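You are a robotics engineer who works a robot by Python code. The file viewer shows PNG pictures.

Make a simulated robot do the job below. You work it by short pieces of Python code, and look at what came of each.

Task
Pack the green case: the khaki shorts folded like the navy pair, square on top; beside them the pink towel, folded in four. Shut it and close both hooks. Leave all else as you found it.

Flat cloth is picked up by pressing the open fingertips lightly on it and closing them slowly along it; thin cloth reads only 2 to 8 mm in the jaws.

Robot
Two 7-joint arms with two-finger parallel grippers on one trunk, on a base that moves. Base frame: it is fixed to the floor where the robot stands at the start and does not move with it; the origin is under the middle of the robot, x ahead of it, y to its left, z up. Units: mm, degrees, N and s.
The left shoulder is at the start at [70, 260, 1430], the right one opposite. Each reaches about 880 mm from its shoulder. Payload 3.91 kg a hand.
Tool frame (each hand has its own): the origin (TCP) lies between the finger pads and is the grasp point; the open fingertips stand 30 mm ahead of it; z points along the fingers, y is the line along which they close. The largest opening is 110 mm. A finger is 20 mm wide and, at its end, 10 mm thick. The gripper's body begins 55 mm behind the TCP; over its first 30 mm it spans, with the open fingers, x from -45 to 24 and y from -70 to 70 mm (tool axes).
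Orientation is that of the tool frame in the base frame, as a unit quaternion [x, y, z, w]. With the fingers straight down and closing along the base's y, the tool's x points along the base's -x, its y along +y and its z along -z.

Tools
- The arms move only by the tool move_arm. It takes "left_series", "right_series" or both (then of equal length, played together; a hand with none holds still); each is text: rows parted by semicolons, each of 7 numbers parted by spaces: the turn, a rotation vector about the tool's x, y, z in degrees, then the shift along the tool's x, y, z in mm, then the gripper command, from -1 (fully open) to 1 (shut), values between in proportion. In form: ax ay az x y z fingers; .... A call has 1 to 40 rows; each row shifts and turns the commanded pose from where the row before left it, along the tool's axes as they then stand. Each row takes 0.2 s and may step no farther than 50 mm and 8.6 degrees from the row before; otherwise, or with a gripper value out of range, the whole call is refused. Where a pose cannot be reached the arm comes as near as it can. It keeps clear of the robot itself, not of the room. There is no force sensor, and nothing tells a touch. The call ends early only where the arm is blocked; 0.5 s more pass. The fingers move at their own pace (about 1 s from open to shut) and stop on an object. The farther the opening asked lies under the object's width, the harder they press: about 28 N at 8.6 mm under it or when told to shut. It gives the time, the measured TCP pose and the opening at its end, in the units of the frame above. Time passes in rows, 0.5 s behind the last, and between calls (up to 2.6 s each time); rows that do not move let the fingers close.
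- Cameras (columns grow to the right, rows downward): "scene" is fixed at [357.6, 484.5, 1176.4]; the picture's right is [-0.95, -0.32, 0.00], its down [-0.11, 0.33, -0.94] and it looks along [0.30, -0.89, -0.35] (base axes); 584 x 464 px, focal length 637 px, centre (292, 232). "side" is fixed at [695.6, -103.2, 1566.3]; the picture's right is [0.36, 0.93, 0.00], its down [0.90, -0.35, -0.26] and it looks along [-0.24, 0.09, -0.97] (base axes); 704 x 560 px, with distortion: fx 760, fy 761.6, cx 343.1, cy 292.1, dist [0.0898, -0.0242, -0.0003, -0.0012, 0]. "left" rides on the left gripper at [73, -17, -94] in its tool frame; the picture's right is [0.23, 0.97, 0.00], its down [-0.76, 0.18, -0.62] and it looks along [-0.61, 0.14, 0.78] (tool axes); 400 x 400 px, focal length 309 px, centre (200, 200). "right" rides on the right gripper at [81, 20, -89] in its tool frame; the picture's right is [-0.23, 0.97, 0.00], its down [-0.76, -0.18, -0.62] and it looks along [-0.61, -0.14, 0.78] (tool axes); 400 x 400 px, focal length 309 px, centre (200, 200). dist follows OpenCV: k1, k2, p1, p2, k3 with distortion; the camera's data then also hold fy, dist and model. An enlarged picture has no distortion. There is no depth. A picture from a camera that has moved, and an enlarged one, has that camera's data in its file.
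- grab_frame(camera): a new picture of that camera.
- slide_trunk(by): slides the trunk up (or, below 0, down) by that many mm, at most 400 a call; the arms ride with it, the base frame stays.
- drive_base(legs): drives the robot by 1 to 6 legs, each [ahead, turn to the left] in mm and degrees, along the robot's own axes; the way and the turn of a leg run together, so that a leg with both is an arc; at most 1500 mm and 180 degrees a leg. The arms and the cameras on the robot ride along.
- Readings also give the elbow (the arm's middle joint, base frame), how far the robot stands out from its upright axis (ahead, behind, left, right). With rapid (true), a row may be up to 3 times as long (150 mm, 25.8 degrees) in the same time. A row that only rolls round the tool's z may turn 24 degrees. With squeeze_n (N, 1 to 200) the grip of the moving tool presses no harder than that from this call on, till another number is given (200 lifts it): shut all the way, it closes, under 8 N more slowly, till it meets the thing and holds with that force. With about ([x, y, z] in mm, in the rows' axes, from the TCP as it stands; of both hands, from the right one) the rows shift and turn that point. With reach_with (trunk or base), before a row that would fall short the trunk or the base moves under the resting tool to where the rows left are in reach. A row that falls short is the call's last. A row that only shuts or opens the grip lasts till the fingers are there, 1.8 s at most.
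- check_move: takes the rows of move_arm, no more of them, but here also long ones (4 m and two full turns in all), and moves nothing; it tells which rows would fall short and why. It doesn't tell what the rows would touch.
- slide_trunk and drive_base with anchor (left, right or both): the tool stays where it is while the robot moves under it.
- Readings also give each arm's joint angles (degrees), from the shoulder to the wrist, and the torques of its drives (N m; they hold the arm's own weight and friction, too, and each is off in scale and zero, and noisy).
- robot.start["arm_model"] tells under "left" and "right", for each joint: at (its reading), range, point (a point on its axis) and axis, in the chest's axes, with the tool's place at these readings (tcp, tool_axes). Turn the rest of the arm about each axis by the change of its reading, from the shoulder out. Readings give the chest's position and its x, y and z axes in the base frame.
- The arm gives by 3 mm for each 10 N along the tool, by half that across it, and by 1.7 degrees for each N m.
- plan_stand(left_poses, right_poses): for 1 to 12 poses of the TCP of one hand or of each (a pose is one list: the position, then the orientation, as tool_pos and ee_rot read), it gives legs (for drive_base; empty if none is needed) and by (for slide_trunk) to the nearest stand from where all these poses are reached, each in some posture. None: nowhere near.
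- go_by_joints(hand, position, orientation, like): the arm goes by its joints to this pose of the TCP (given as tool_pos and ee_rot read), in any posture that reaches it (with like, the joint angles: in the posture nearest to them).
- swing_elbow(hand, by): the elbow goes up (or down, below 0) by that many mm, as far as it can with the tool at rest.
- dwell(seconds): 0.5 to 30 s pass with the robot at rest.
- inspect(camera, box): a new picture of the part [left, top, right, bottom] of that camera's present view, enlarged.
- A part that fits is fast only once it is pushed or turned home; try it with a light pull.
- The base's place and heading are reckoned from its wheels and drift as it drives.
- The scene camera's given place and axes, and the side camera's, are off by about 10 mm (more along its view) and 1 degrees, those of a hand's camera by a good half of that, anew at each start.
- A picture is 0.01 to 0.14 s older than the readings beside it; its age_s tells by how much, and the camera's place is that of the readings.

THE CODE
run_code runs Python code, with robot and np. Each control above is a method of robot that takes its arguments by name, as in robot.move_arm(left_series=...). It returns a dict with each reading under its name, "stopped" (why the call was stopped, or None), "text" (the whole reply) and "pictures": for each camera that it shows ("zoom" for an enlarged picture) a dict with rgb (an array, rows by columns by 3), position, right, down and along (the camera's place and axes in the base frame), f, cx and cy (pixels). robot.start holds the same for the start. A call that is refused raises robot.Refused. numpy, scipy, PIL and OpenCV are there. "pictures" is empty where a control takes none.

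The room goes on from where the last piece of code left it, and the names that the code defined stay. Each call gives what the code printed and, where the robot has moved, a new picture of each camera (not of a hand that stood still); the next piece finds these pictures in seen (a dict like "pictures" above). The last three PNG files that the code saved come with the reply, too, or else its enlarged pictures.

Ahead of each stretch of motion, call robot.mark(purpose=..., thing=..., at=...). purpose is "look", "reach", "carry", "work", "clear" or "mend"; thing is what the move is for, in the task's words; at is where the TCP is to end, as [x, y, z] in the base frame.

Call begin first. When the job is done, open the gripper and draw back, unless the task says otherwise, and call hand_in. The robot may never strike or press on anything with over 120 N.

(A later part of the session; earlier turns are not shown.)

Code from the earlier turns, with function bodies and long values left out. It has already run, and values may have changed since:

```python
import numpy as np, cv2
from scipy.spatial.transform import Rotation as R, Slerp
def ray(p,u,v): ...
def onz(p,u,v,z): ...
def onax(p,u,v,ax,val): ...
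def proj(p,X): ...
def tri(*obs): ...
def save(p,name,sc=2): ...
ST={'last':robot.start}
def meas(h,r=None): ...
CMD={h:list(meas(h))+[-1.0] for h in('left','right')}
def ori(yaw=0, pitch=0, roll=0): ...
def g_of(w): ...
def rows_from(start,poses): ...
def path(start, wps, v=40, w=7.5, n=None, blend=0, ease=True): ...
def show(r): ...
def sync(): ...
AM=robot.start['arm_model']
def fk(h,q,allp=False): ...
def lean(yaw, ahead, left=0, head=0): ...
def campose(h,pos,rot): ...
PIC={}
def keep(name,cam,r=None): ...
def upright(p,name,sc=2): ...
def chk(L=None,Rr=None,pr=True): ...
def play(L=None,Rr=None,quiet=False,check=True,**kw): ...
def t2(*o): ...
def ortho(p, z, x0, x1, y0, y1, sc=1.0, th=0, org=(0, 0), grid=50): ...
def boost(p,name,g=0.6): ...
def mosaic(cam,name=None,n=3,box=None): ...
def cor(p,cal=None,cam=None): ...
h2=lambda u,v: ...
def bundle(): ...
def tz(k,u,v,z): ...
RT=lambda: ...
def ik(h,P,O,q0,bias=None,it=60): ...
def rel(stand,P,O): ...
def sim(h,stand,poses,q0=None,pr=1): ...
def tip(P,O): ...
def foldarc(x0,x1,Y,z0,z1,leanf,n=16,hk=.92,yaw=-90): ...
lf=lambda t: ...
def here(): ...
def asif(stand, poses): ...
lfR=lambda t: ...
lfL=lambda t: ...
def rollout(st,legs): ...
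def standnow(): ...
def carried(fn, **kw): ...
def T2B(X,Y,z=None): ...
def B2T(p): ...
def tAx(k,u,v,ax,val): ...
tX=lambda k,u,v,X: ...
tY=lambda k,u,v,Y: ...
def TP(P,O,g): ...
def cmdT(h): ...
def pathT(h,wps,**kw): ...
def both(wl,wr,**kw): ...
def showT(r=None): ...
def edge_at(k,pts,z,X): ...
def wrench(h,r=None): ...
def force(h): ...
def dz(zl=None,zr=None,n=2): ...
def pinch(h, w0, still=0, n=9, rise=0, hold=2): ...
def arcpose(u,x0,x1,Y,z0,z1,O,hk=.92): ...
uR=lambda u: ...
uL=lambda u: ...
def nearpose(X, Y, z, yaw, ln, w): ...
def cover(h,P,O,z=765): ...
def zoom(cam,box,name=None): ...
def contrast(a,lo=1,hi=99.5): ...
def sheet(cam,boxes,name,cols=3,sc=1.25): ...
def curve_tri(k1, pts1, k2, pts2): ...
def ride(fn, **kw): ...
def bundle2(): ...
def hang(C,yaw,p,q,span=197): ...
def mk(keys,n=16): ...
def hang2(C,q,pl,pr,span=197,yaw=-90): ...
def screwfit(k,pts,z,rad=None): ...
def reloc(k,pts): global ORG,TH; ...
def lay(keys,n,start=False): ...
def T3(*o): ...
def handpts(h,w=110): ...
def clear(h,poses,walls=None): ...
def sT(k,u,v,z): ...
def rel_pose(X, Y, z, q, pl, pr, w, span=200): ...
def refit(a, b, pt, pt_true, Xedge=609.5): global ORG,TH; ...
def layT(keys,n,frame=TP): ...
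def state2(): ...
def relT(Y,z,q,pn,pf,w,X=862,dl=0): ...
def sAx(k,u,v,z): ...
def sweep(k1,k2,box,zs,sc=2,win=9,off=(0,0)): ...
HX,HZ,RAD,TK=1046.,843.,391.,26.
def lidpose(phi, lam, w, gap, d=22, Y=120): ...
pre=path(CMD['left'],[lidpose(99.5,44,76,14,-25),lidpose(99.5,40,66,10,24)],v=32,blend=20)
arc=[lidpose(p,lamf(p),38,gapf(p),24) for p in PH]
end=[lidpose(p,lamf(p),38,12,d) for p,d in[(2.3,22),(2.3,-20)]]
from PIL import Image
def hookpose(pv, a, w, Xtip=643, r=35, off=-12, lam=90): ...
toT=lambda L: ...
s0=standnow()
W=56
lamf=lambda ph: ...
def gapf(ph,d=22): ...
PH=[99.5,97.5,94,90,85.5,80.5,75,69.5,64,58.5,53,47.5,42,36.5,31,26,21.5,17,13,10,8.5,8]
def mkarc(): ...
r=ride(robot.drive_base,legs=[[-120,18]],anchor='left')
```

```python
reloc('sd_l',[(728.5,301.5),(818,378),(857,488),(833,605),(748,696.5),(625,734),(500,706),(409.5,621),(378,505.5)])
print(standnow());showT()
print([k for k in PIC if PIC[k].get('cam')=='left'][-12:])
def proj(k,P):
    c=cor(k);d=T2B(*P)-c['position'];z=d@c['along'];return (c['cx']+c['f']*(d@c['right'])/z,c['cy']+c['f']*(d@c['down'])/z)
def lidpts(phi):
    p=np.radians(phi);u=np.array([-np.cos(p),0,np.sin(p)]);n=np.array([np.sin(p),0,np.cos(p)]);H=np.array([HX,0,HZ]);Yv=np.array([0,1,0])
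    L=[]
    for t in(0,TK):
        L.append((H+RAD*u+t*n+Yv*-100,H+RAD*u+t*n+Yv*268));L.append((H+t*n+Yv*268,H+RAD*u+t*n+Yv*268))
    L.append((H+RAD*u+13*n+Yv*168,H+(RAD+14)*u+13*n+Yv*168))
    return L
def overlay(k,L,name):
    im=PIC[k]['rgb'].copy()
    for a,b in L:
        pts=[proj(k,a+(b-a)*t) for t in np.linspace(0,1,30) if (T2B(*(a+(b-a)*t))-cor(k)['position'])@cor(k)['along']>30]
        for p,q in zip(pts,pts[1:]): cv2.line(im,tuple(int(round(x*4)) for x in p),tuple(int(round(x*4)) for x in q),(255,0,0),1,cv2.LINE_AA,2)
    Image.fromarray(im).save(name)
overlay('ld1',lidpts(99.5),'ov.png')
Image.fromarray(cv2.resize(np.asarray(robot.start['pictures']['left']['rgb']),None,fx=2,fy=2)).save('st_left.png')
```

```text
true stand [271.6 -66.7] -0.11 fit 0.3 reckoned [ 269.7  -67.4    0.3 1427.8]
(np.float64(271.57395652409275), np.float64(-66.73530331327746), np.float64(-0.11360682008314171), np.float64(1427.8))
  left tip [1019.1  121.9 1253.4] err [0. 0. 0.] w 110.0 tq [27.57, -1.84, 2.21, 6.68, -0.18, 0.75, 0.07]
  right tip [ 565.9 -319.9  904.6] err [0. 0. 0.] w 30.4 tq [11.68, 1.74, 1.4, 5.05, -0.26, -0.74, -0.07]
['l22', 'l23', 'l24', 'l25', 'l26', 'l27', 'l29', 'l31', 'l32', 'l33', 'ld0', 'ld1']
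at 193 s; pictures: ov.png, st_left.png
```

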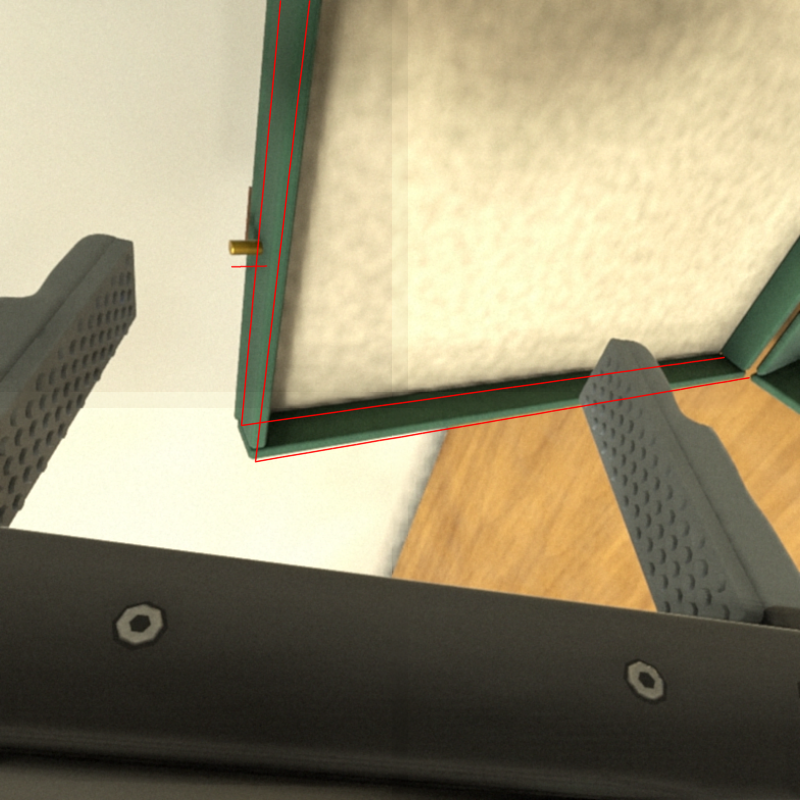

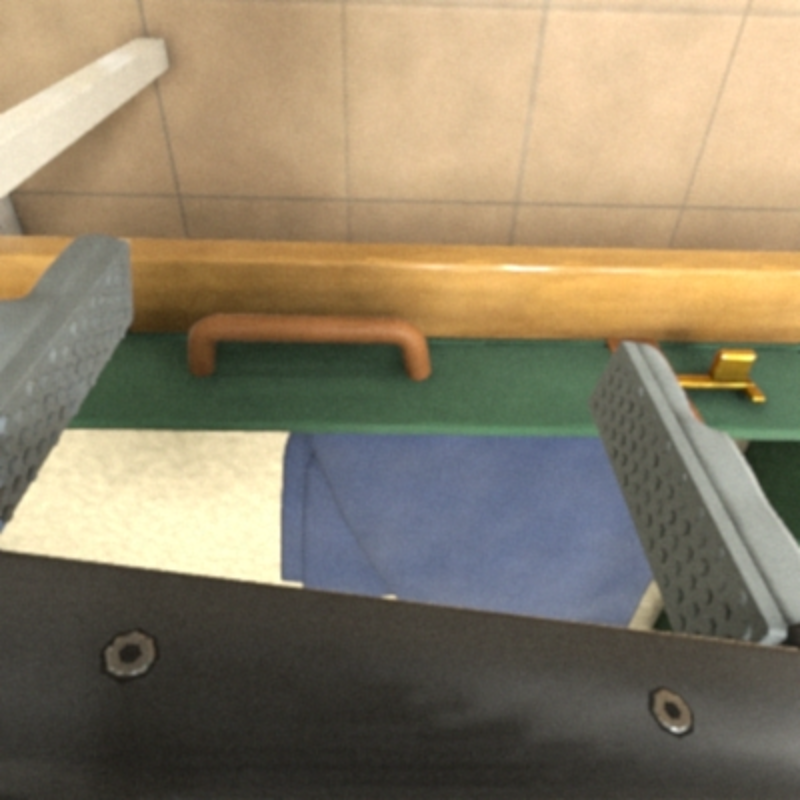

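```python
print('wall foot',tz('ld1',447,430,760),tz('ld1',392,575,760))
def lidclear(pose,phi):
    P,O,g=pose;P=B2T(P);O=RT().inv()*O;w=(1-g)*55
    pts=[]
    for sgn in(1,-1):
        q=[[0,sgn*(w/2+t),z] for z in np.linspace(-55,30,35) for t in (0,10 if z>5 else 18)]+[[0,sgn*(w/2+t),30] for t in np.linspace(0,10,6)]
        pts.append(O.apply(q)+P)
    p=np.radians(phi);u=np.array([-np.cos(p),0,np.sin(p)]);n=np.array([np.sin(p),0,np.cos(p)]);out=[]
    for Q in pts:
        a=np.c_[(Q-[HX,0,HZ])@u,(Q-[HX,0,HZ])@n];m=1e9
        for lo,hi in(([RAD-9,0],[RAD,TK]),([0,TK-9],[RAD,TK])):
            dd=np.maximum(np.array(lo)-a,a-np.array(hi));m=min(m,(np.linalg.norm(np.maximum(dd,0),axis=1)+np.minimum(dd.max(1),0)).min())
        out.append(round(m,1))
    return out,round(max(Q[:,0].max() for Q in pts))
pre=path(CMD['left'],[lidpose(99.5,46,70,16,d=-14),lidpose(99.5,42,W,8,d=22)],v=32,w=6,blend=14)
for q in pre: print(B2T(q[0]).round(0),round((1-q[2])*55),lidclear(q,99.5))
arc=mkarc()[1:]
for q,p in zip(arc,PH[1:]): print(p,B2T(q[0]).round(0),lidclear(q,p))
L=pre+arc
print([ (round(np.linalg.norm(b[0]-a[0])),round(np.degrees((a[1].inv()*b[1]).magnitude()),1)) for a,b in zip([CMD['left']]+L,L)])
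chk(L)
```

```text
wall foot [1367.8  646.5  760. ] [1366.7 1031.6  760. ]
[1008.  121. 1267.] 105 ([np.float64(109.1), np.float64(78.6)], 1069)
[1034.  121. 1259.] 94 ([np.float64(83.1), np.float64(53.8)], 1093)
[1060.  120. 1251.] 83 ([np.float64(57.8), np.float64(33.9)], 1116)
[1085.  120. 1242.] 72 ([np.float64(36.3), np.float64(22.7)], 1139)
[1106.  120. 1226.] 61 ([np.float64(15.3), np.float64(10.6)], 1157)
[1116.  120. 1217.] 56 ([np.float64(3.7), np.float64(8.0)], 1164)
97.5 [1099.  120. 1215.] ([np.float64(7.5), np.float64(2.1)], 1147)
94 [1076.  120. 1218.] ([np.float64(7.6), np.float64(2.1)], 1124)
90 [1051.  120. 1220.] ([np.float64(6.6), np.float64(3.8)], 1098)
85.5 [1023.  120. 1223.] ([np.float64(4.2), np.float64(7.8)], 1069)
80.5 [ 993.  120. 1224.] ([np.float64(1.5), np.float64(12.6)], 1037)
75 [ 957.  120. 1219.] ([np.float64(-0.0), np.float64(15.4)], 1000)
69.5 [ 922.  120. 1210.] ([np.float64(-0.0), np.float64(15.9)], 963)
64 [ 887.  120. 1198.] ([np.float64(0.0), np.float64(17.7)], 927)
58.5 [ 854.  120. 1183.] ([np.float64(0.0), np.float64(19.3)], 891)
53 [ 823.  120. 1166.] ([np.float64(-0.0), np.float64(21.8)], 858)
47.5 [ 793.  120. 1147.] ([np.float64(0.0), np.float64(25.5)], 827)
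42 [ 765.  120. 1125.] ([np.float64(-0.0), np.float64(28.7)], 799)
36.5 [ 739.  120. 1101.] ([np.float64(-1.0), np.float64(31.6)], 772)
31 [ 717.  120. 1072.] ([np.float64(-2.8), np.float64(32.8)], 749)
26 [ 698.  120. 1042.] ([np.float64(-2.3), np.float64(31.7)], 731)
21.5 [ 684.  120. 1014.] ([np.float64(-1.9), np.float64(31.0)], 717)
17 [672. 120. 985.] ([np.float64(-1.4), np.float64(30.5)], 706)
13 [663. 120. 959.] ([np.float64(-0.8), np.float64(30.2)], 697)
10 [658. 120. 940.] ([np.float64(-0.3), np.float64(30.0)], 693)
8.5 [655. 120. 930.] ([np.float64(-0.1), np.float64(30.0)], 690)
8 [655. 120. 926.] ([np.float64(0.0), np.float64(29.9)], 690)
[(14, np.float64(1.2)), (27, np.float64(2.4)), (27, np.float64(2.4)), (27, np.float64(2.4)), (27, np.float64(3.0)), (14, np.float64(1.6)), (18, np.float64(1.9)), (23, np.float64(3.4)), (25, np.float64(3.9)), (27, np.float64(4.3)), (31, np.float64(4.7)), (35, np.float64(5.1)), (37, np.float64(5.0)), (36, np.float64(4.0)), (36, np.float64(4.0)), (36, np.float64(3.1)), (35, np.float64(1.4)), (35, np.float64(1.4)), (36, np.float64(1.4)), (37, np.float64(0.0)), (35, np.float64(0.5)), (31, np.float64(0.4)), (31, np.float64(0.5)), (28, np.float64(0.8)), (21, np.float64(0.9)), (10, np.float64(0.5)), (3, np.float64(0.2))]
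every row is in reach
at 193 s; pictures: scene, side
```

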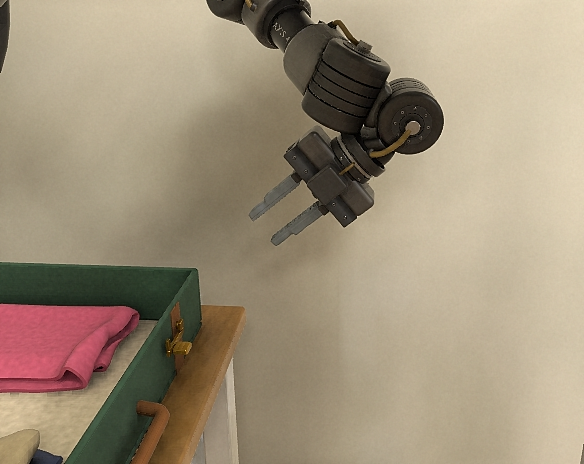

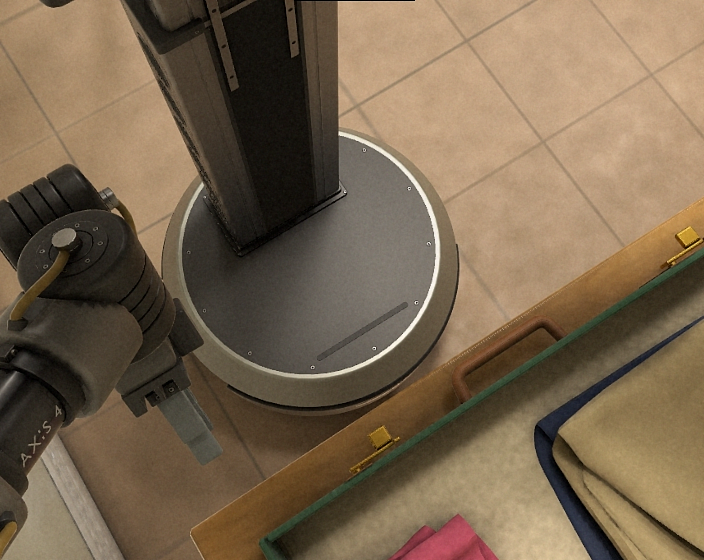

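```python
pre=path(CMD['left'],[lidpose(99.5,46,66,15,d=-14),lidpose(99.5,42,W,6,d=20)],v=32,w=6,blend=14)
pre[-2]=(pre[-2][0],pre[-2][1],g_of(W))
robot.mark(purpose='reach',thing='lid of the green case',at=[float(x) for x in pre[-1][0].round(0)])
play(pre);showT()
mosaic('left','ld2',2);overlay('ld2',lidpts(99.5),'ld2.png')
```

```text
t 194.7 stopped None
  left [ 993.8  327.4 1218.8] err [ 0.2 -0.9  1.7] 0.2deg w 56.7 j [62.0, -7.0, -3.9, 48.6, 14.1, -68.4, 83.0]
  right [ 520.  -214.9  923.7] err [-0.1 -0.5 -0.1] 0.2deg w 30.4 j [50.3, 25.4, -141.0, 122.2, -52.6, -114.8, 98.4]
  left tip [1133.2  119.  1196.5] err [-0.  -0.9  1.7] w 56.7 tq [30.83, -2.03, 0.72, 7.49, -0.12, 0.18, 0.15]
  right tip [ 565.7 -320.4  904.6] err [-0.2 -0.5 -0.1] w 30.4 tq [12.52, 0.41, 1.38, 4.63, -0.28, -0.67, 0.04]
at 195 s; pictures: scene, left, side, ld2.png
```

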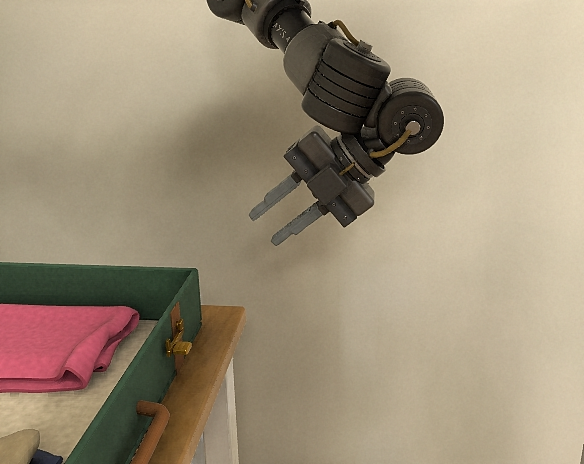

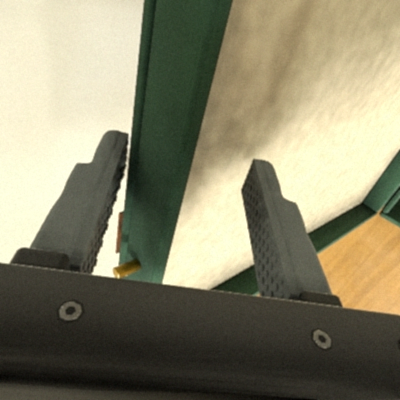

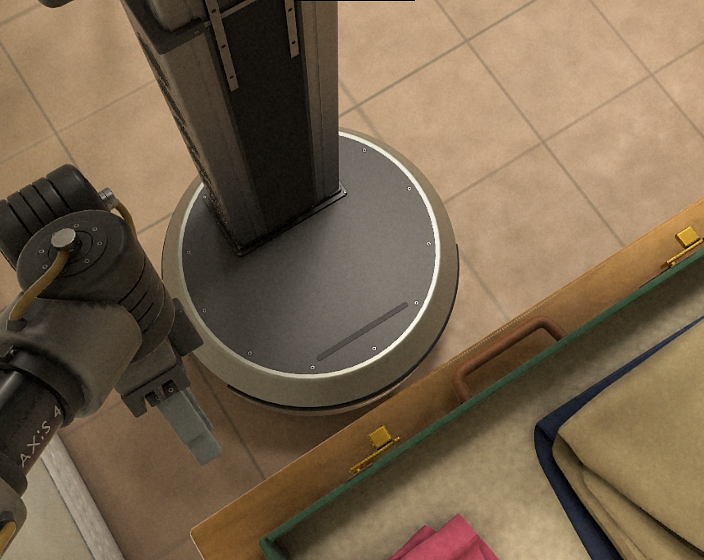

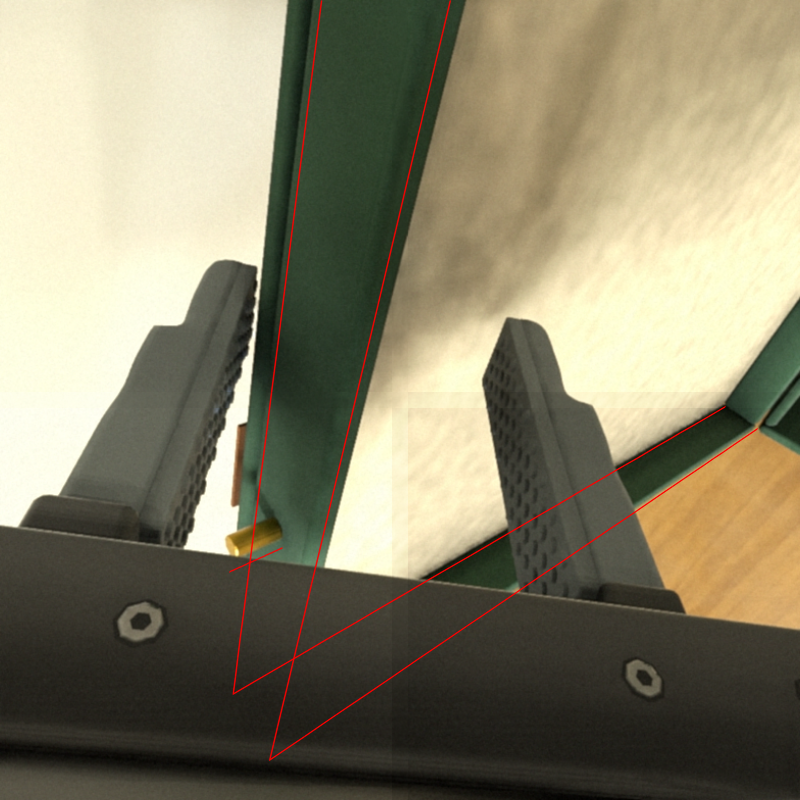

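```python
arc=[lidpose(p,lamf(p),W,gapf(p)+np.interp(p,[80,92],[0,3])) for p in [98.5]+PH[1:]]
arc=arc[0:1]+[lidpose(96.5,lamf(96.5),W,5),lidpose(93.5,lamf(93.5),W,5)]+arc[3:]
robot.mark(purpose='work',thing='lid of the green case',at=[float(x) for x in arc[-1][0].round(0)])
play(arc);showT()
mosaic('left','ld3',2);overlay('ld3',lidpts(8),'ld3.png')
```

```text
t 199.5 stopped None
  left [544.7 239.3 925.4] err [ 0.6  0.5 -0.9] 0.3deg w 56.7 j [-19.1, 14.9, -42.1, 96.5, 44.2, 6.3, 100.6]
  right [ 520.6 -214.5  923.6] err [ 0.5 -0.1 -0.2] 0.0deg w 30.4 j [50.4, 25.4, -141.1, 122.2, -52.7, -114.7, 98.4]
  left tip [685.2 120.3 921.3] err [ 0.7  0.4 -0.9] w 56.7 tq [0.41, 0.29, 0.51, 8.68, 0.37, 1.13, 0.15]
  right tip [ 566.3 -320.1  904.4] err [ 0.5 -0.2 -0.2] w 30.4 tq [12.03, 1.53, 1.17, 4.89, -0.27, -0.76, -0.07]
at 200 s; pictures: scene, left, side, ld3.png
```

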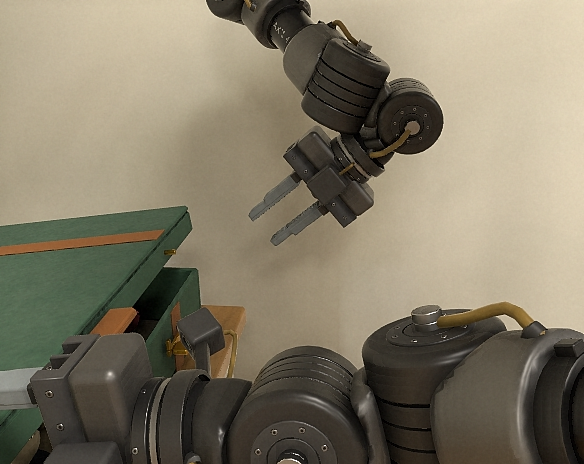

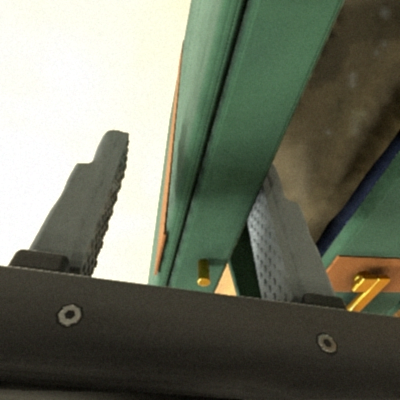

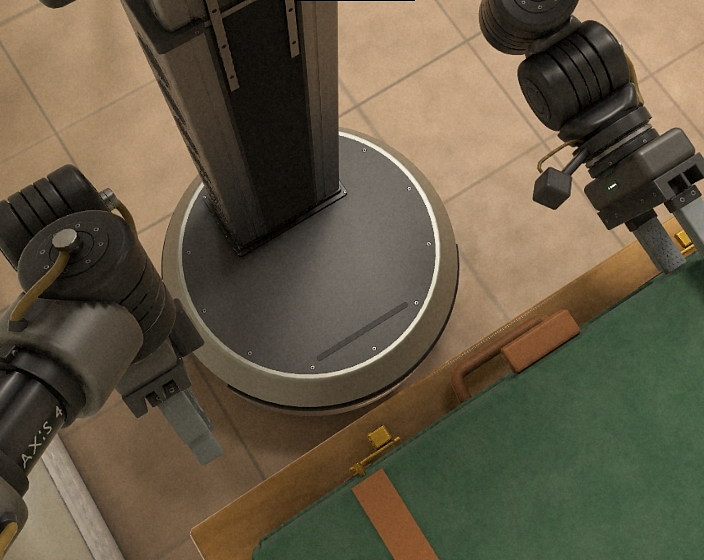

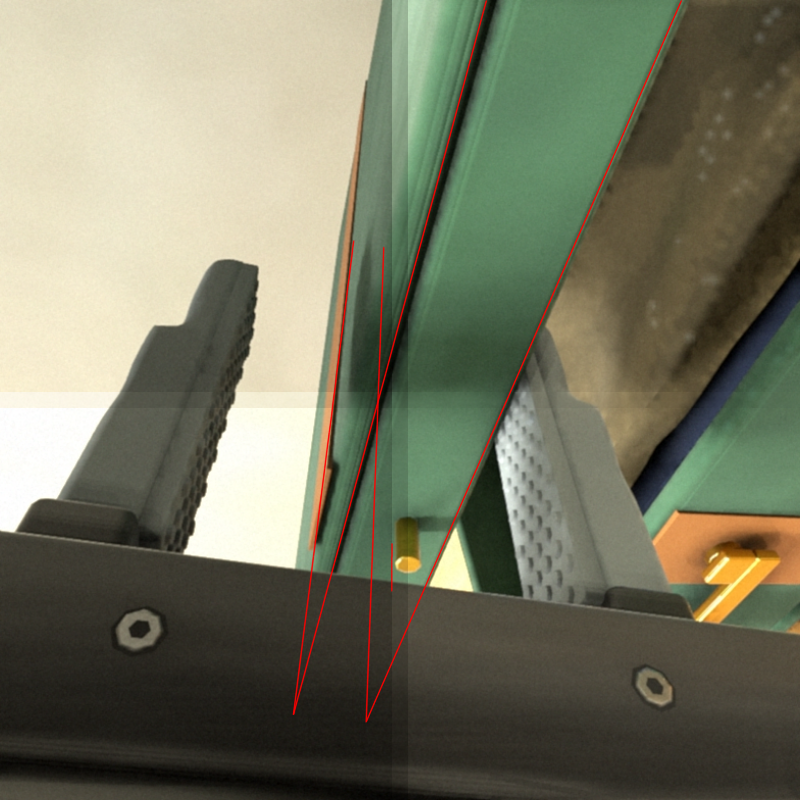

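```python
z=zoom('left',[300,220,400,320],'hk_l');Image.fromarray(cv2.resize(np.asarray(z['rgb']),None,fx=2,fy=2,interpolation=cv2.INTER_CUBIC)).save('a.png');print(np.asarray(z['rgb']).shape)
z=zoom('side',[330,405,430,495],'hk_sr');Image.fromarray(np.asarray(z['rgb'])).save('b.png');print(np.asarray(z['rgb']).shape)
print('wall top',tX('ld3',645,515,656),tX('ld3',800,325,656))
print('pin base',tX('ld3',407,522,659),'pin end',tX('ld3',408,564,645))
print([ (k,PIC[k].get('cam')) for k in PIC if PIC[k].get('cam') in('scene','side')][-30:])
```

```text
(400, 400, 3)
(563, 704, 3)
wall top [656.  147.7 848.7] [656.   89.1 844.9]
pin base [659.  157.6 909. ] pin end [645.  155.  911.5]
[('ms0', 'side'), ('sc0', 'scene'), ('sd0', 'side'), ('Z2', 'scene'), ('Zh', 'scene'), ('Z1', 'side'), ('s10', 'scene'), ('s16', 'side'), ('s18', 'side'), ('s19', 'side'), ('s27', 'side'), ('s30', 'scene'), ('s40', 'side'), ('sd_l', 'side'), ('hk_sr', 'side')]
at 200 s; pictures: a.png, b.png
```

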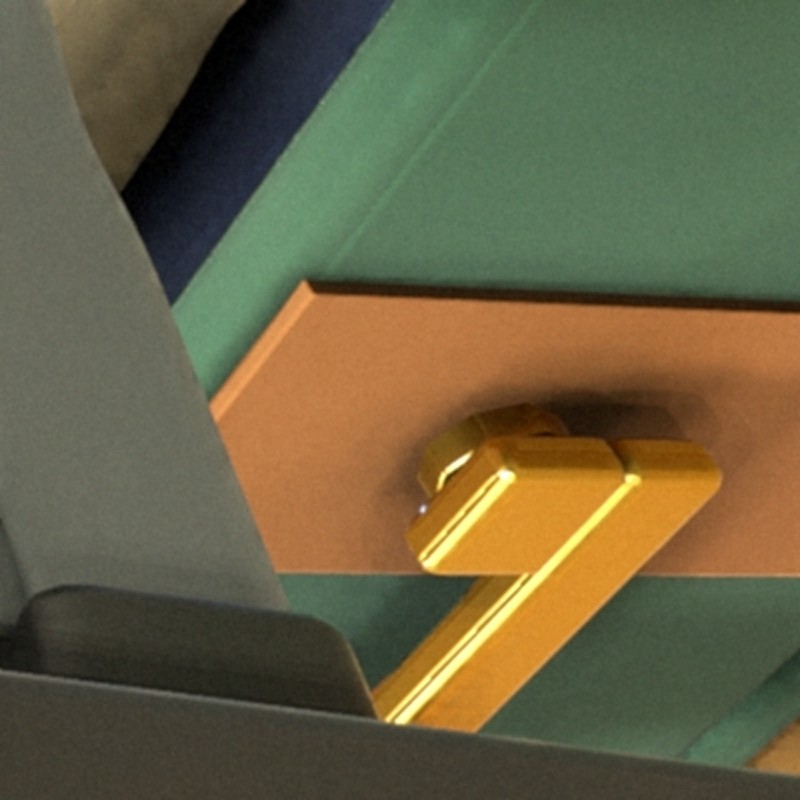

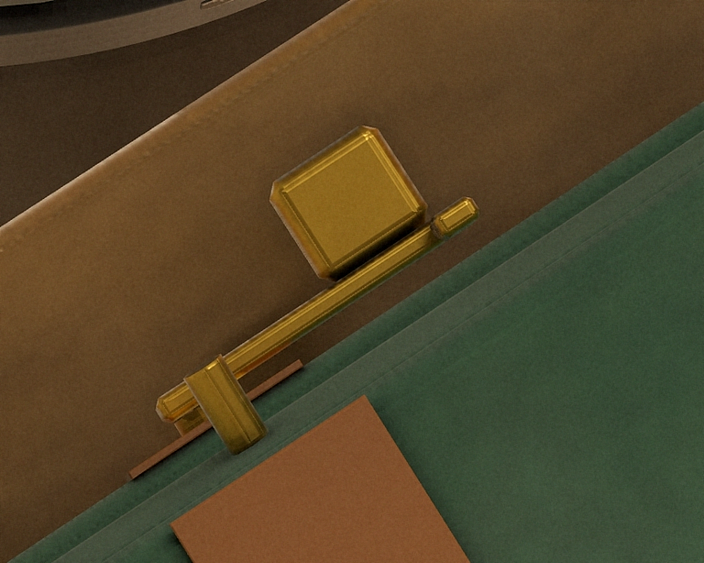

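```python
def rayT(k,u,v):
    c=cor(k);d=c['along']+(u-c['cx'])/c['f']*c['right']+(v-c['cy'])/c['f']*c['down'];d/=np.linalg.norm(d)
    if c['cam'] in('side','scene'):
        Q=R.from_euler('z',-11.35,degrees=True);return Q.apply(c['position']),Q.apply(d)
    return B2T(c['position']),RT().inv().apply(d)
def onT(k,u,v,ax,val):
    p,d=rayT(k,u,v);return p+d*(val-p[ax])/d[ax]
def triT(*o):
    A=np.zeros((3,3));b=np.zeros(3);RS=[rayT(*x) for x in o]
    for p,d in RS: M=np.eye(3)-np.outer(d,d);A+=M;b+=M@p
    X=np.linalg.solve(A,b);return X,[round(float(np.linalg.norm(np.cross(X-p,d))),1) for p,d in RS]
def projT(k,P):
    c=cor(k)
    B=R.from_euler('z',11.35,degrees=True).apply(P) if c['cam'] in('side','scene') else T2B(*P)
    d=B-c['position'];z=d@c['along'];return np.array([c['cx']+c['f']*(d@c['right'])/z,c['cy']+c['f']*(d@c['down'])/z])
for X in(653,656,659):
    print(X,'wall edge',onT('hk_l',165,131,0,X),onT('hk_l',270,0,0,X),'plate top',onT('hk_l',156.5,146,0,X-2),'plate left',onT('hk_l',300,287.5,0,X-2),'stud',onT('hk_l',245,228,0,X-2))
    print('   head corners',[onT('hk_l',u/2,v/2,0,X-9).round(1) for u,v in[(505,475),(420,567),(722,480),(632,480),(395,718),(478,730)]])
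print('side: plate',onT('hk_sr',132,476,2,841),onT('hk_sr',301,364,2,841))
print('side: arm ends',onT('hk_sr',160,413,2,826),onT('hk_sr',478,203,2,826))
print('side: tab',[onT('hk_sr',u,v,2,814).round(1) for u,v in[(268,187),(372,122),(430,218),(327,284)]])
print('side: pin',onT('hk_sr',202,366,2,911),onT('hk_sr',250,446,2,909))
print('side left tab',[onT('sd_l',u,v,2,814).round(1) for u,v in[(1340,474),(1369,454),(1389,479),(1360,499)]],'arm start',onT('sd_l',1313,531,2,826))
z=zoom('scene',[150,300,230,380],'hk_sc')
print(PIC['Zh']['rgb'].shape)
Image.fromarray(np.asarray(PIC['Zh']['rgb'])).save('a.png')
```

```text
653 wall edge [653.  140.2 843.6] [653.  117.8 843.1] plate top [651.  140.7 845.6] plate left [651.  169.8 804. ] stud [651.  156.3 822.5]
   head corners [array([644. , 149. , 830.6]), array([644. , 158.9, 830.7]), array([644. , 149. , 813.9]), array([644. , 149.2, 820.8]), array([644. , 176.9, 821.4]), array([644. , 178.6, 813.4])]
656 wall edge [656.  143.5 839.9] [656.  120.3 839.4] plate top [654.  144.2 841.9] plate left [654.  174.2 798.9] stud [654.  160.3 817.9]
   head corners [array([647., 153., 826.]), array([647. , 163.3, 826.1]), array([647. , 153. , 808.7]), array([647. , 153.2, 815.8]), array([647. , 182. , 816.5]), array([647. , 183.7, 808.1])]
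659 wall edge [659.  146.8 836.2] [659.  122.8 835.7] plate top [657.  147.6 838.2] plate left [657.  178.7 793.7] stud [657.  164.2 813.4]
   head corners [array([650. , 157. , 821.4]), array([650. , 167.7, 821.5]), array([650. , 157. , 803.4]), array([650. , 157.2, 810.9]), array([650. , 187.1, 811.5]), array([650. , 188.9, 802.8])]
side: plate [ 654.6 -234.3  841. ] [ 654.6 -204.7  841. ]
side: arm ends [ 649.  -225.7  826. ] [ 649.1 -168.3  826. ]
side: tab [array([ 629.4, -193. ,  814. ]), array([ 629.8, -174.1,  814. ]), array([ 646.8, -174.6,  814. ]), array([ 646.5, -193.4,  814. ])]
side: pin [ 648.5 -219.3  911. ] [ 660.6 -219.5  909. ]
side left tab [array([631.8, 183.6, 814. ]), array([631.4, 203.3, 814. ]), array([647.8, 203.2, 814. ]), array([648.1, 183.6, 814. ])] arm start [648.7 146.  826. ]
(464, 584, 3)
at 200 s; pictures: a.png
```

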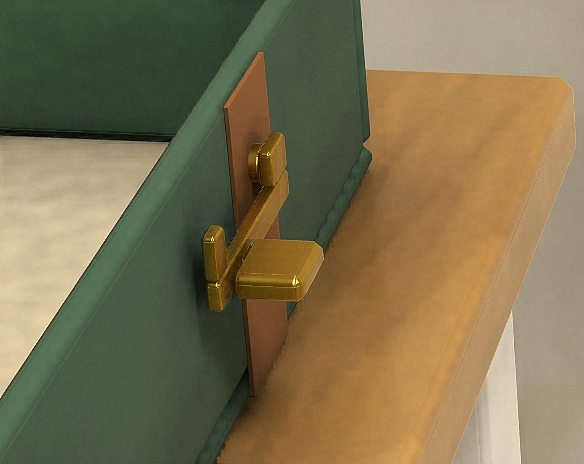

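```python
print('right tab',[triT(('Zh',*a),('hk_sr',*b)) for a,b in[((318,243),(279,193)),((297,273),(365,138)),((237,272),(416,215)),((255,240),(333,270))]])
print('head top',triT(('Zh',277,133),('hk_sr',168,408)))
PVL=(158.5,822);PVR=(-219.4,822)
def hookpose(pv,a,w,Xtip=643,r=35.5,off=-9,lam=90):
    Q=R.from_euler('x',a,degrees=True);O=Q*lean(90,lam)
    P=np.array([Xtip,pv[0],pv[1]])+Q.apply([0,r,off]);return (tip(P,O),O,g_of(w))
st=standnow();H=R.from_euler('z',st[2],degrees=True);S0=np.array([st[0],st[1],st[3]])
def fkT(h,q):
    p,o,pts,axs=fk(h,q,True);return H.apply(p)+S0,H*R.from_matrix(o),H.apply(pts)+S0
q0=np.array(ST['last']['right_joint angles'])
for seed in([0,15,0,60,0,40,90],[-10,10,-60,60,60,30,-40],[-10,0,-10,50,10,50,-80]):
    P,O,g=hookpose(PVR,0,20,Xtip=605)
    q1,e,_=ik('right',*rel(st,P,O),np.array(seed,float),it=100);print('target',q1.round(0),round(e,1))
    for t in np.linspace(0,1,9):
        p,o,pts=fkT('right',q0+(q1-q0)*t);print('  ',round(t,2),'tip',(p+o.apply([0,0,30])).round(0),'z',o.apply([0,0,1]).round(2),'x',o.apply([1,0,0]).round(2),'elbow',pts[3].round(0),'wrist',pts[5].round(0))
```

```text
right tab [(array([ 631. , -192. ,  813.4]), [0.0, 0.0]), (array([ 631.4, -176.3,  814.5]), [0.1, 0.1]), (array([ 645.6, -176.1,  814. ]), [0.3, 0.3]), (array([ 645.7, -191.3,  813.7]), [0.5, 0.5])]
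head top (array([ 649.3, -224.1,  824.8]), [0.3, 0.3])
target [-15.  -7. -36.  45.  55.  48. -61.] 0.0
   0.0 tip [ 567. -320.  905.] z [ 0.8 -0.  -0.6] x [-0. -1. -0.] elbow [ 596. -472. 1186.] wrist [ 397. -320. 1045.]
   0.12 tip [ 526. -250.  826.] z [ 0.5 -0.1 -0.8] x [-0.1 -1.   0. ] elbow [ 570. -443. 1148.] wrist [ 408. -233. 1011.]
   0.25 tip [ 492. -136.  782.] z [ 0.3  0.1 -1. ] x [-0.1 -1.  -0.1] elbow [ 537. -413. 1114.] wrist [ 430. -155.  992.]
   0.38 tip [498. -10. 780.] z [ 0.2  0.4 -0.9] x [-0.2 -0.9 -0.4] elbow [ 499. -385. 1087.] wrist [464. -96. 979.]
   0.5 tip [557.  78. 807.] z [ 0.3  0.7 -0.7] x [-0.1 -0.7 -0.7] elbow [ 457. -357. 1068.] wrist [499. -67. 963.]
   0.62 tip [640.  87. 832.] z [ 0.5  0.7 -0.5] x [-0.  -0.5 -0.8] elbow [ 411. -331. 1055.] wrist [523. -70. 933.]
   0.75 tip [697.  18. 836.] z [ 0.8  0.5 -0.2] x [ 0.1 -0.6 -0.8] elbow [ 364. -307. 1050.] wrist [519. -98. 891.]
   0.88 tip [686. -90. 822.] z [ 1.   0.2 -0.1] x [ 0.1 -0.8 -0.5] elbow [ 316. -284. 1052.] wrist [ 474. -141.  846.]
   1.0 tip [ 605. -184.  813.] z [ 1.  0. -0.] x [ 0. -1. -0.] elbow [ 268. -262. 1061.] wrist [ 385. -184.  813.]
target [-15.  -7. -37.  44.  57.  48. -59.] 0.0
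   0.0 tip [ 567. -320.  905.] z [ 0.8 -0.  -0.6] x [-0. -1. -0.] elbow [ 596. -472. 1186.] wrist [ 397. -320. 1045.]
   0.12 tip [ 527. -251.  826.] z [ 0.5 -0.1 -0.8] x [-0.1 -1.   0. ] elbow [ 570. -443. 1148.] wrist [ 408. -234. 1010.]
   0.25 tip [ 494. -137.  781.] z [ 0.3  0.1 -0.9] x [-0.1 -1.  -0.1] elbow [ 538. -413. 1115.] wrist [ 431. -155.  991.]
   0.38 tip [501. -12. 778.] z [ 0.2  0.4 -0.9] x [-0.2 -0.9 -0.4] elbow [ 500. -385. 1088.] wrist [464. -97. 978.]
   0.5 tip [560.  75. 804.] z [ 0.3  0.7 -0.7] x [-0.2 -0.7 -0.7] elbow [ 458. -357. 1068.] wrist [500. -68. 960.]
   0.62 tip [643.  84. 829.] z [ 0.5  0.7 -0.5] x [-0.  -0.5 -0.8] elbow [ 413. -331. 1055.] wrist [524. -71. 931.]
   0.75 tip [698.  15. 833.] z [ 0.8  0.5 -0.3] x [ 0.1 -0.6 -0.8] elbow [ 366. -306. 1050.] wrist [519. -99. 889.]
   0.88 tip [687. -92. 821.] z [ 1.   0.2 -0.1] x [ 0.1 -0.8 -0.5] elbow [ 318. -283. 1052.] wrist [ 473. -142.  845.]
   1.0 tip [ 605. -184.  813.] z [ 1.  0. -0.] x [ 0. -1. -0.] elbow [ 271. -261. 1061.] wrist [ 385. -184.  813.]
target [-21.  -9. -19.  56.  24.  53. -85.] 0.0
   0.0 tip [ 567. -320.  905.] z [ 0.8 -0.  -0.6] x [-0. -1. -0.] elbow [ 596. -472. 1186.] wrist [ 397. -320. 1045.]
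   0.12 tip [ 521. -237.  831.] z [ 0.5 -0.  -0.8] x [-0. -1.  0.] elbow [ 568. -441. 1145.] wrist [ 406. -228. 1019.]
   0.25 tip [ 477. -114.  797.] z [ 0.2  0.1 -1. ] x [ 0.1 -1.  -0.1] elbow [ 532. -409. 1110.] wrist [ 427. -145. 1009.]
   0.38 tip [471.  18. 812.] z [ 0.1  0.5 -0.9] x [ 0.1 -0.9 -0.5] elbow [ 490. -379. 1082.] wrist [ 460.  -85. 1006.]
   0.5 tip [521. 113. 854.] z [ 0.1  0.8 -0.6] x [ 0.1 -0.7 -0.8] elbow [ 443. -351. 1063.] wrist [498. -55. 994.]
   0.62 tip [608. 131. 888.] z [ 0.4  0.9 -0.3] x [ 0.2 -0.5 -0.9] elbow [ 393. -325. 1052.] wrist [526. -58. 965.]
   0.75 tip [681.  64. 885.] z [ 0.7  0.7 -0.1] x [ 0.4 -0.5 -0.8] elbow [ 341. -301. 1049.] wrist [526. -89. 917.]
   0.88 tip [686. -58. 849.] z [ 0.9  0.3 -0.1] x [ 0.3 -0.8 -0.5] elbow [ 289. -279. 1055.] wrist [ 481. -136.  860.]
   1.0 tip [ 605. -184.  813.] z [ 1.  0. -0.] x [ 0. -1.  0.] elbow [ 236. -258. 1070.] wrist [ 385. -184.  813.]
at 200 s; pictures: none, as the robot has not moved
```

```python
from scipy.optimize import least_squares
lim=np.array(AM['right']['range'])
Pg,Og,gg=hookpose(PVR,0,20,Xtip=612)
q1,e,_=ik('right',*rel(st,Pg,Og),np.array([0,15,0,60,0,40,90.]),it=100)
N=12
def res(x):
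    Q=np.vstack([q0,x.reshape(-1,7),q1]);F=[fkT('right',q) for q in Q];r=[]
    T=np.array([p+o.apply([0,0,30]) for p,o,_ in F])
    r+=list((np.diff(T,axis=0)*1.0).ravel())
    for a,b in zip(F,F[1:]): r+=list((a[1].inv()*b[1]).as_rotvec(degrees=True)*2.5)
    r+=list((np.diff(Q,axis=0)*1.0).ravel())
    r+=list(5*np.maximum(0,T[1:-1,0]-600));r+=list(5*np.maximum(0,815-T[1:-1,2]))
    r+=list((3*np.maximum(0,np.abs(Q[2:-1]-lim.mean(1))-(np.diff(lim)[:,0]/2-10))).ravel())
    return np.array(r)
x0=np.array([q0+(q1-q0)*t for t in np.linspace(0,1,N+1)[1:-1]]).ravel()
s=least_squares(res,x0,max_nfev=40)
QQ=np.vstack([q0,s.x.reshape(-1,7),q1])
for q in QQ:
    p,o,pts=fkT('right',q);print(q.round(0),'tip',(p+o.apply([0,0,30])).round(0),'z',o.apply([0,0,1]).round(2),'x',o.apply([1,0,0]).round(2),'elbow',pts[3].round(0))
```

```text
[  50.   25. -141.  122.  -53. -115.   98.] tip [ 567. -320.  905.] z [ 0.8 -0.  -0.6] x [-0. -1. -0.] elbow [ 596. -472. 1186.]
[  52.   26. -136.  123.  -41. -105.   82.] tip [ 573. -305.  896.] z [ 0.7 -0.1 -0.7] x [-0.1 -1.   0.1] elbow [ 603. -477. 1198.]
[  53.   29. -131.  123.  -27.  -96.   64.] tip [ 580. -291.  886.] z [ 0.6 -0.1 -0.8] x [-0.1 -1.   0.1] elbow [ 599. -494. 1205.]
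[  50.   34. -125.  122.  -12.  -88.   43.] tip [ 587. -279.  876.] z [ 0.5 -0.1 -0.9] x [-0.1 -1.   0.1] elbow [ 581. -517. 1203.]
[  44.   38. -119.  120.    5.  -80.   21.] tip [ 594. -269.  864.] z [ 0.5 -0.  -0.9] x [-0.1 -1.  -0. ] elbow [ 549. -540. 1192.]
[  35.   41. -111.  117.   21.  -71.   -1.] tip [ 598. -259.  852.] z [ 0.5  0.1 -0.9] x [-0.  -1.  -0.1] elbow [ 505. -555. 1172.]
[  23.   42. -102.  114.   37.  -60.  -21.] tip [ 600. -250.  841.] z [ 0.5  0.1 -0.8] x [ 0.  -1.  -0.2] elbow [ 453. -556. 1146.]
[ 10.  38. -93. 108.  49. -46. -38.] tip [ 600. -240.  832.] z [ 0.6  0.2 -0.8] x [ 0.  -1.  -0.2] elbow [ 395. -539. 1117.]
[ -1.  32. -83. 100.  56. -30. -49.] tip [ 600. -229.  825.] z [ 0.8  0.2 -0.6] x [ 0.1 -1.  -0.2] elbow [ 339. -504. 1092.]
[-10.  24. -74.  89.  58. -13. -55.] tip [ 600. -217.  820.] z [ 0.9  0.1 -0.5] x [ 0.1 -1.  -0.2] elbow [ 290. -456. 1074.]
[-15.  15. -63.  77.  58.   6. -59.] tip [ 600. -206.  817.] z [ 0.9  0.1 -0.3] x [ 0.1 -1.  -0.1] elbow [ 257. -396. 1064.]
[-17.   4. -51.  62.  57.  26. -60.] tip [ 600. -195.  815.] z [ 1.   0.  -0.1] x [ 0.  -1.  -0.1] elbow [ 247. -329. 1060.]
[-14.  -7. -37.  45.  55.  48. -60.] tip [ 612. -184.  813.] z [ 1.  0. -0.] x [ 0. -1. -0.] elbow [ 273. -262. 1060.]
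at 200 s; pictures: none, as the robot has not moved
```

```python
def rpath(dip=25,left=5,Xm=580,v=22,w=6.5,Xe=612):
    O1=lean(90,dip+3,left=-6);O2=lean(90,dip,left=left+3);O3=lean(90,55,left=left+5)
    wps=[(tip((572,-300,890),O1),O1,g_of(30)),(tip((Xm,-262,860),O2),O2,g_of(30)),(tip((Xm+8,-222,828),O3),O3,g_of(20)),hookpose(PVR,0,20,Xtip=Xe)]
    return pathT('right',wps,v=v,w=w,blend=20)
for dip in(25,10,0):
    Rr=rpath(dip);print('dip',dip,len(Rr))
    tail=[TP(*hookpose(PVR,a,20)) for a in(0,45,93)]
    sim('right',st,toT(Rr+tail),q0,pr=3)
    chk(None,Rr+tail)
```

```text
dip 25 17
r [ 545. -317.  923.] e0 [  44.   32. -125.  123.  -67. -112.   97.] elbow [ 560. -504. 1173.]
r [ 558. -296.  914.] e0 [ 32.  41. -94. 125. -47. -89.  48.] elbow [ 501. -555. 1169.]
r [ 567. -259.  880.] e0 [  37.   37. -128.  117.   54.  -66.  -19.] elbow [ 517. -538. 1166.]
r [ 564. -233.  853.] e0 [  2.  30. -92. 102.  69. -37. -54.] elbow [ 354. -492. 1086.]
r [ 570. -210.  833.] e0 [-11.  17. -74.  81.  66.  -6. -58.] elbow [ 282. -412. 1063.]
r [ 580. -188.  816.] e0 [-13.  -2. -52.  47.  66.  33. -52.] elbow [ 277. -287. 1056.]
r [ 613. -188.  841.] e0 [-16.  -3. -37.  60.  47.  39. -26.] elbow [ 259. -291. 1059.]
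r [ 613. -212.  858.] e0 [-22.  -1. -29.  72.  33.  38.  13.] elbow [ 227. -306. 1067.]
right hand would fall short: row 6 (row 6: joint 3 at its end (1 is at the shoulder); short by 14.0 mm and 5.0 degrees; another posture of the arm reaches the last pose; with reach_with the robot looks for a place from which the rows are in reach)
dip 10 22
r [ 545. -318.  923.] e0 [  44.   32. -126.  123.  -68. -112.   98.] elbow [ 560. -505. 1174.]
r [ 556. -306.  921.] e0 [  38.   42. -101.  127.  -53.  -86.   60.] elbow [ 523. -558. 1187.]
r [ 568. -289.  911.] e0 [-18.  17. -22. 124.  -3. -91. -60.] elbow [ 253. -425. 1072.]
r [ 573. -259.  881.] e0 [-26. -13.   4. 119.  -6. -74. -93.] elbow [ 205. -247. 1083.]
r [ 568. -241.  862.] e0 [-33.   1. -13. 113.   6. -42. -84.] elbow [ 159. -323. 1095.]
r [ 565. -223.  844.] e0 [-34.   3. -22. 100.  17.  -8. -82.] elbow [ 155. -337. 1098.]
r [ 574. -202.  827.] e0 [-27.   0. -29.  79.  29.  22. -81.] elbow [ 191. -314. 1080.]
r [ 582. -184.  813.] e0 [-18.  -8. -26.  52.  37.  51. -75.] elbow [ 251. -263. 1065.]
r [ 613. -212.  858.] e0 [-25.  -7. -12.  74.   9.  41.  -2.] elbow [ 210. -272. 1076.]
right hand would fall short: row 10, 11, 12, 13, 14, 15, 16, 17, 18, 19, 20, 21, 22, 23, 24, 25 (row 10: the arm would meet the robot's body; short by 10.0 mm and 6.0 degrees; another posture of the arm reaches the last pose; with reach_with the robot looks for a place from which the rows are in reach)
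dip 0 25
r [ 545. -318.  924.] e0 [  44.   32. -126.  123.  -68. -112.   99.] elbow [ 561. -505. 1174.]
r [ 556. -309.  922.] e0 [  41.   42. -104.  128.  -56.  -85.   65.] elbow [ 532. -556. 1193.]
r [ 567. -300.  920.] e0 [-18.  13. -17. 125. -10. -97. -60.] elbow [ 255. -405. 1067.]
r [ 578. -270.  894.] e0 [ -16.   -5.   -3.  116.    4. -100.  -93.] elbow [ 267. -290. 1058.]
r [ 575. -253.  875.] e0 [-26. -12.   2. 117.  -3. -74. -95.] elbow [ 208. -247. 1082.]
r [ 569. -238.  860.] e0 [-33.   0. -13. 112.   7. -42. -84.] elbow [ 161. -322. 1094.]
r [ 565. -223.  844.] e0 [-34.   3. -22. 100.  17.  -9. -81.] elbow [ 155. -338. 1097.]
r [ 574. -202.  827.] e0 [-27.   0. -29.  79.  29.  22. -81.] elbow [ 191. -315. 1080.]
r [ 582. -184.  813.] e0 [-18.  -8. -26.  52.  37.  51. -75.] elbow [ 251. -263. 1065.]
r [ 613. -212.  858.] e0 [-25.  -7. -12.  74.  10.  41.  -2.] elbow [ 210. -272. 1076.]
right hand would fall short: row 13, 14, 15, 16, 17, 18, 19, 20, 21, 22, 23, 24, 25, 26, 27, 28 (row 13: the arm would meet the robot's body; short by 7.0 mm and 6.0 degrees; another posture of the arm reaches the last pose; with reach_with the robot looks for a place from which the rows are in reach)
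at 200 s; pictures: scene, side
```

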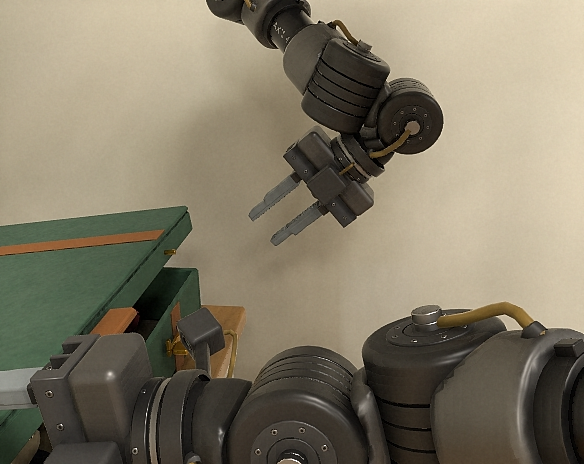

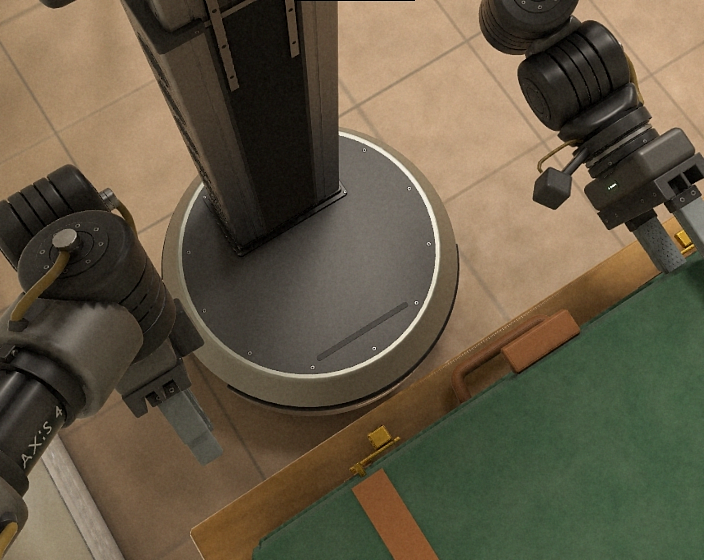

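```python
def rpath(d1,l1,d2,l2,Xm=580,v=22,w=6.5,Xe=612,Y1=-300,Y2=-262):
    O1=lean(90,d1,left=l1);O2=lean(90,d2,left=l2);O3=lean(90,55,left=l2+2)
    wps=[(tip((572,Y1,890),O1),O1,g_of(30)),(tip((Xm,Y2,860),O2),O2,g_of(30)),(tip((Xm+8,-222,828),O3),O3,g_of(20)),hookpose(PVR,0,20,Xtip=Xe)]
    return pathT('right',wps,v=v,w=w,blend=20)
def chk2(L=None,Rr=None):
    a={}
    if L: a['left_series']='; '.join(rows_from(CMD['left'],L))
    if Rr: a['right_series']='; '.join(rows_from(CMD['right'],Rr))
    return robot.check_move(**a)
OKS=[]
for d1 in(30,26,22):
  for l1 in(-8,-3,2):
    for d2,l2 in((25,8),(21,8),(22,14)):
        Rr=rpath(d1,l1,d2,l2);r=chk2(None,Rr+tail);ok='every row is in reach' in r['text']
        print(d1,l1,d2,l2,len(Rr),'OK' if ok else r['text'][28:150])
        if ok: OKS.append((d1,l1,d2,l2))
print({k:v for k,v in r.items() if k!='pictures'})
```

```text
30 -8 25 8 18  row 6, 7, 8, 15, 16, 17, 18, 19, 20, 21 (row 6: joint 3 at its end (1 is at the shoulder); short by 4.0 mm and 2.0 degree
30 -8 21 8 19 OK
30 -8 22 14 19  row 6, 7, 8 (row 6: joint 3 at its end (1 is at the shoulder); short by 6.0 mm and 4.0 degrees; another posture of the ar
30 -3 25 8 17  row 5, 6, 7, 14, 15, 16, 17, 18, 19, 20 (row 5: joint 3 at its end (1 is at the shoulder); short by 6.0 mm and 2.0 degree
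30 -3 21 8 18  row 5 (row 5: joint 3 at its end (1 is at the shoulder); short by 5.0 mm and 2.0 degrees; another posture of the arm reac
30 -3 22 14 19  row 5, 6, 7, 8, 9, 10, 15, 16, 17, 18, 19, 20, 21, 22 (row 5: joint 3 at its end (1 is at the shoulder); short by 4.0 mm 
30 2 25 8 17  row 5, 6, 7, 14, 15, 16, 17, 18, 19, 20 (row 5: joint 3 at its end (1 is at the shoulder); short by 14.0 mm and 3.0 degre
30 2 21 8 18  row 5, 6, 7, 8, 15, 16, 17, 18, 19, 20, 21 (row 5: joint 3 at its end (1 is at the shoulder); short by 15.0 mm and 4.0 de
30 2 22 14 18  row 5, 6, 7, 8, 9, 14, 15, 16, 17, 18, 19, 20, 21 (row 5: joint 3, 5 at its end (1 is at the shoulder); short by 16.0 mm 
26 -8 25 8 18  row 7 (row 7: joint 3 at its end (1 is at the shoulder); short by 12.0 mm and 5.0 degrees; another posture of the arm rea
26 -8 21 8 19 OK
26 -8 22 14 20 OK
26 -3 25 8 18  row 6 (row 6: joint 3 at its end (1 is at the shoulder); short by 10.0 mm and 3.0 degrees; another posture of the arm rea
26 -3 21 8 18 OK
26 -3 22 14 19  row 6 (row 6: joint 3 at its end (1 is at the shoulder); short by 13.0 mm and 6.0 degrees; another posture of the arm rea
26 2 25 8 18  row 5, 6, 7, 8, 15, 16, 17, 18, 19, 20, 21 (row 5: joint 3, 5 at its end (1 is at the shoulder); short by 7.0 mm and 2.0 
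26 2 21 8 18  row 5, 6, 7, 8, 15, 16, 17, 18, 19, 20, 21 (row 5: joint 3 at its end (1 is at the shoulder); short by 13.0 mm and 4.0 de
26 2 22 14 18  row 5, 6, 7, 8, 9, 14, 15, 16, 17, 18, 19, 20, 21 (row 5: joint 3 at its end (1 is at the shoulder); short by 14.0 mm and
22 -8 25 8 19 OK
22 -8 21 8 19 OK
22 -8 22 14 20 OK
22 -3 25 8 18  row 5 (row 5: the arm can't take that pose from this posture; short by 3.0 mm and 2.0 degrees; another posture of the arm
22 -3 21 8 19  row 5 (row 5: the arm can't take that pose from this posture; short by 3.0 mm and 2.0 degrees; another posture of the arm
22 -3 22 14 19  row 5 (row 5: the arm can't take that pose from this posture; short by 3.0 mm and 2.0 degrees; another posture of the arm
22 2 25 8 18  row 5, 6, 7, 8, 15, 16, 17, 18, 19, 20, 21 (row 5: joint 3 at its end (1 is at the shoulder); short by 8.0 mm and 5.0 deg
22 2 21 8 19 OK
22 2 22 14 19 OK
{'stopped': None, 'text': 'every row is in reach', 'every row is in reach': ''}
at 200 s; pictures: scene, side
```

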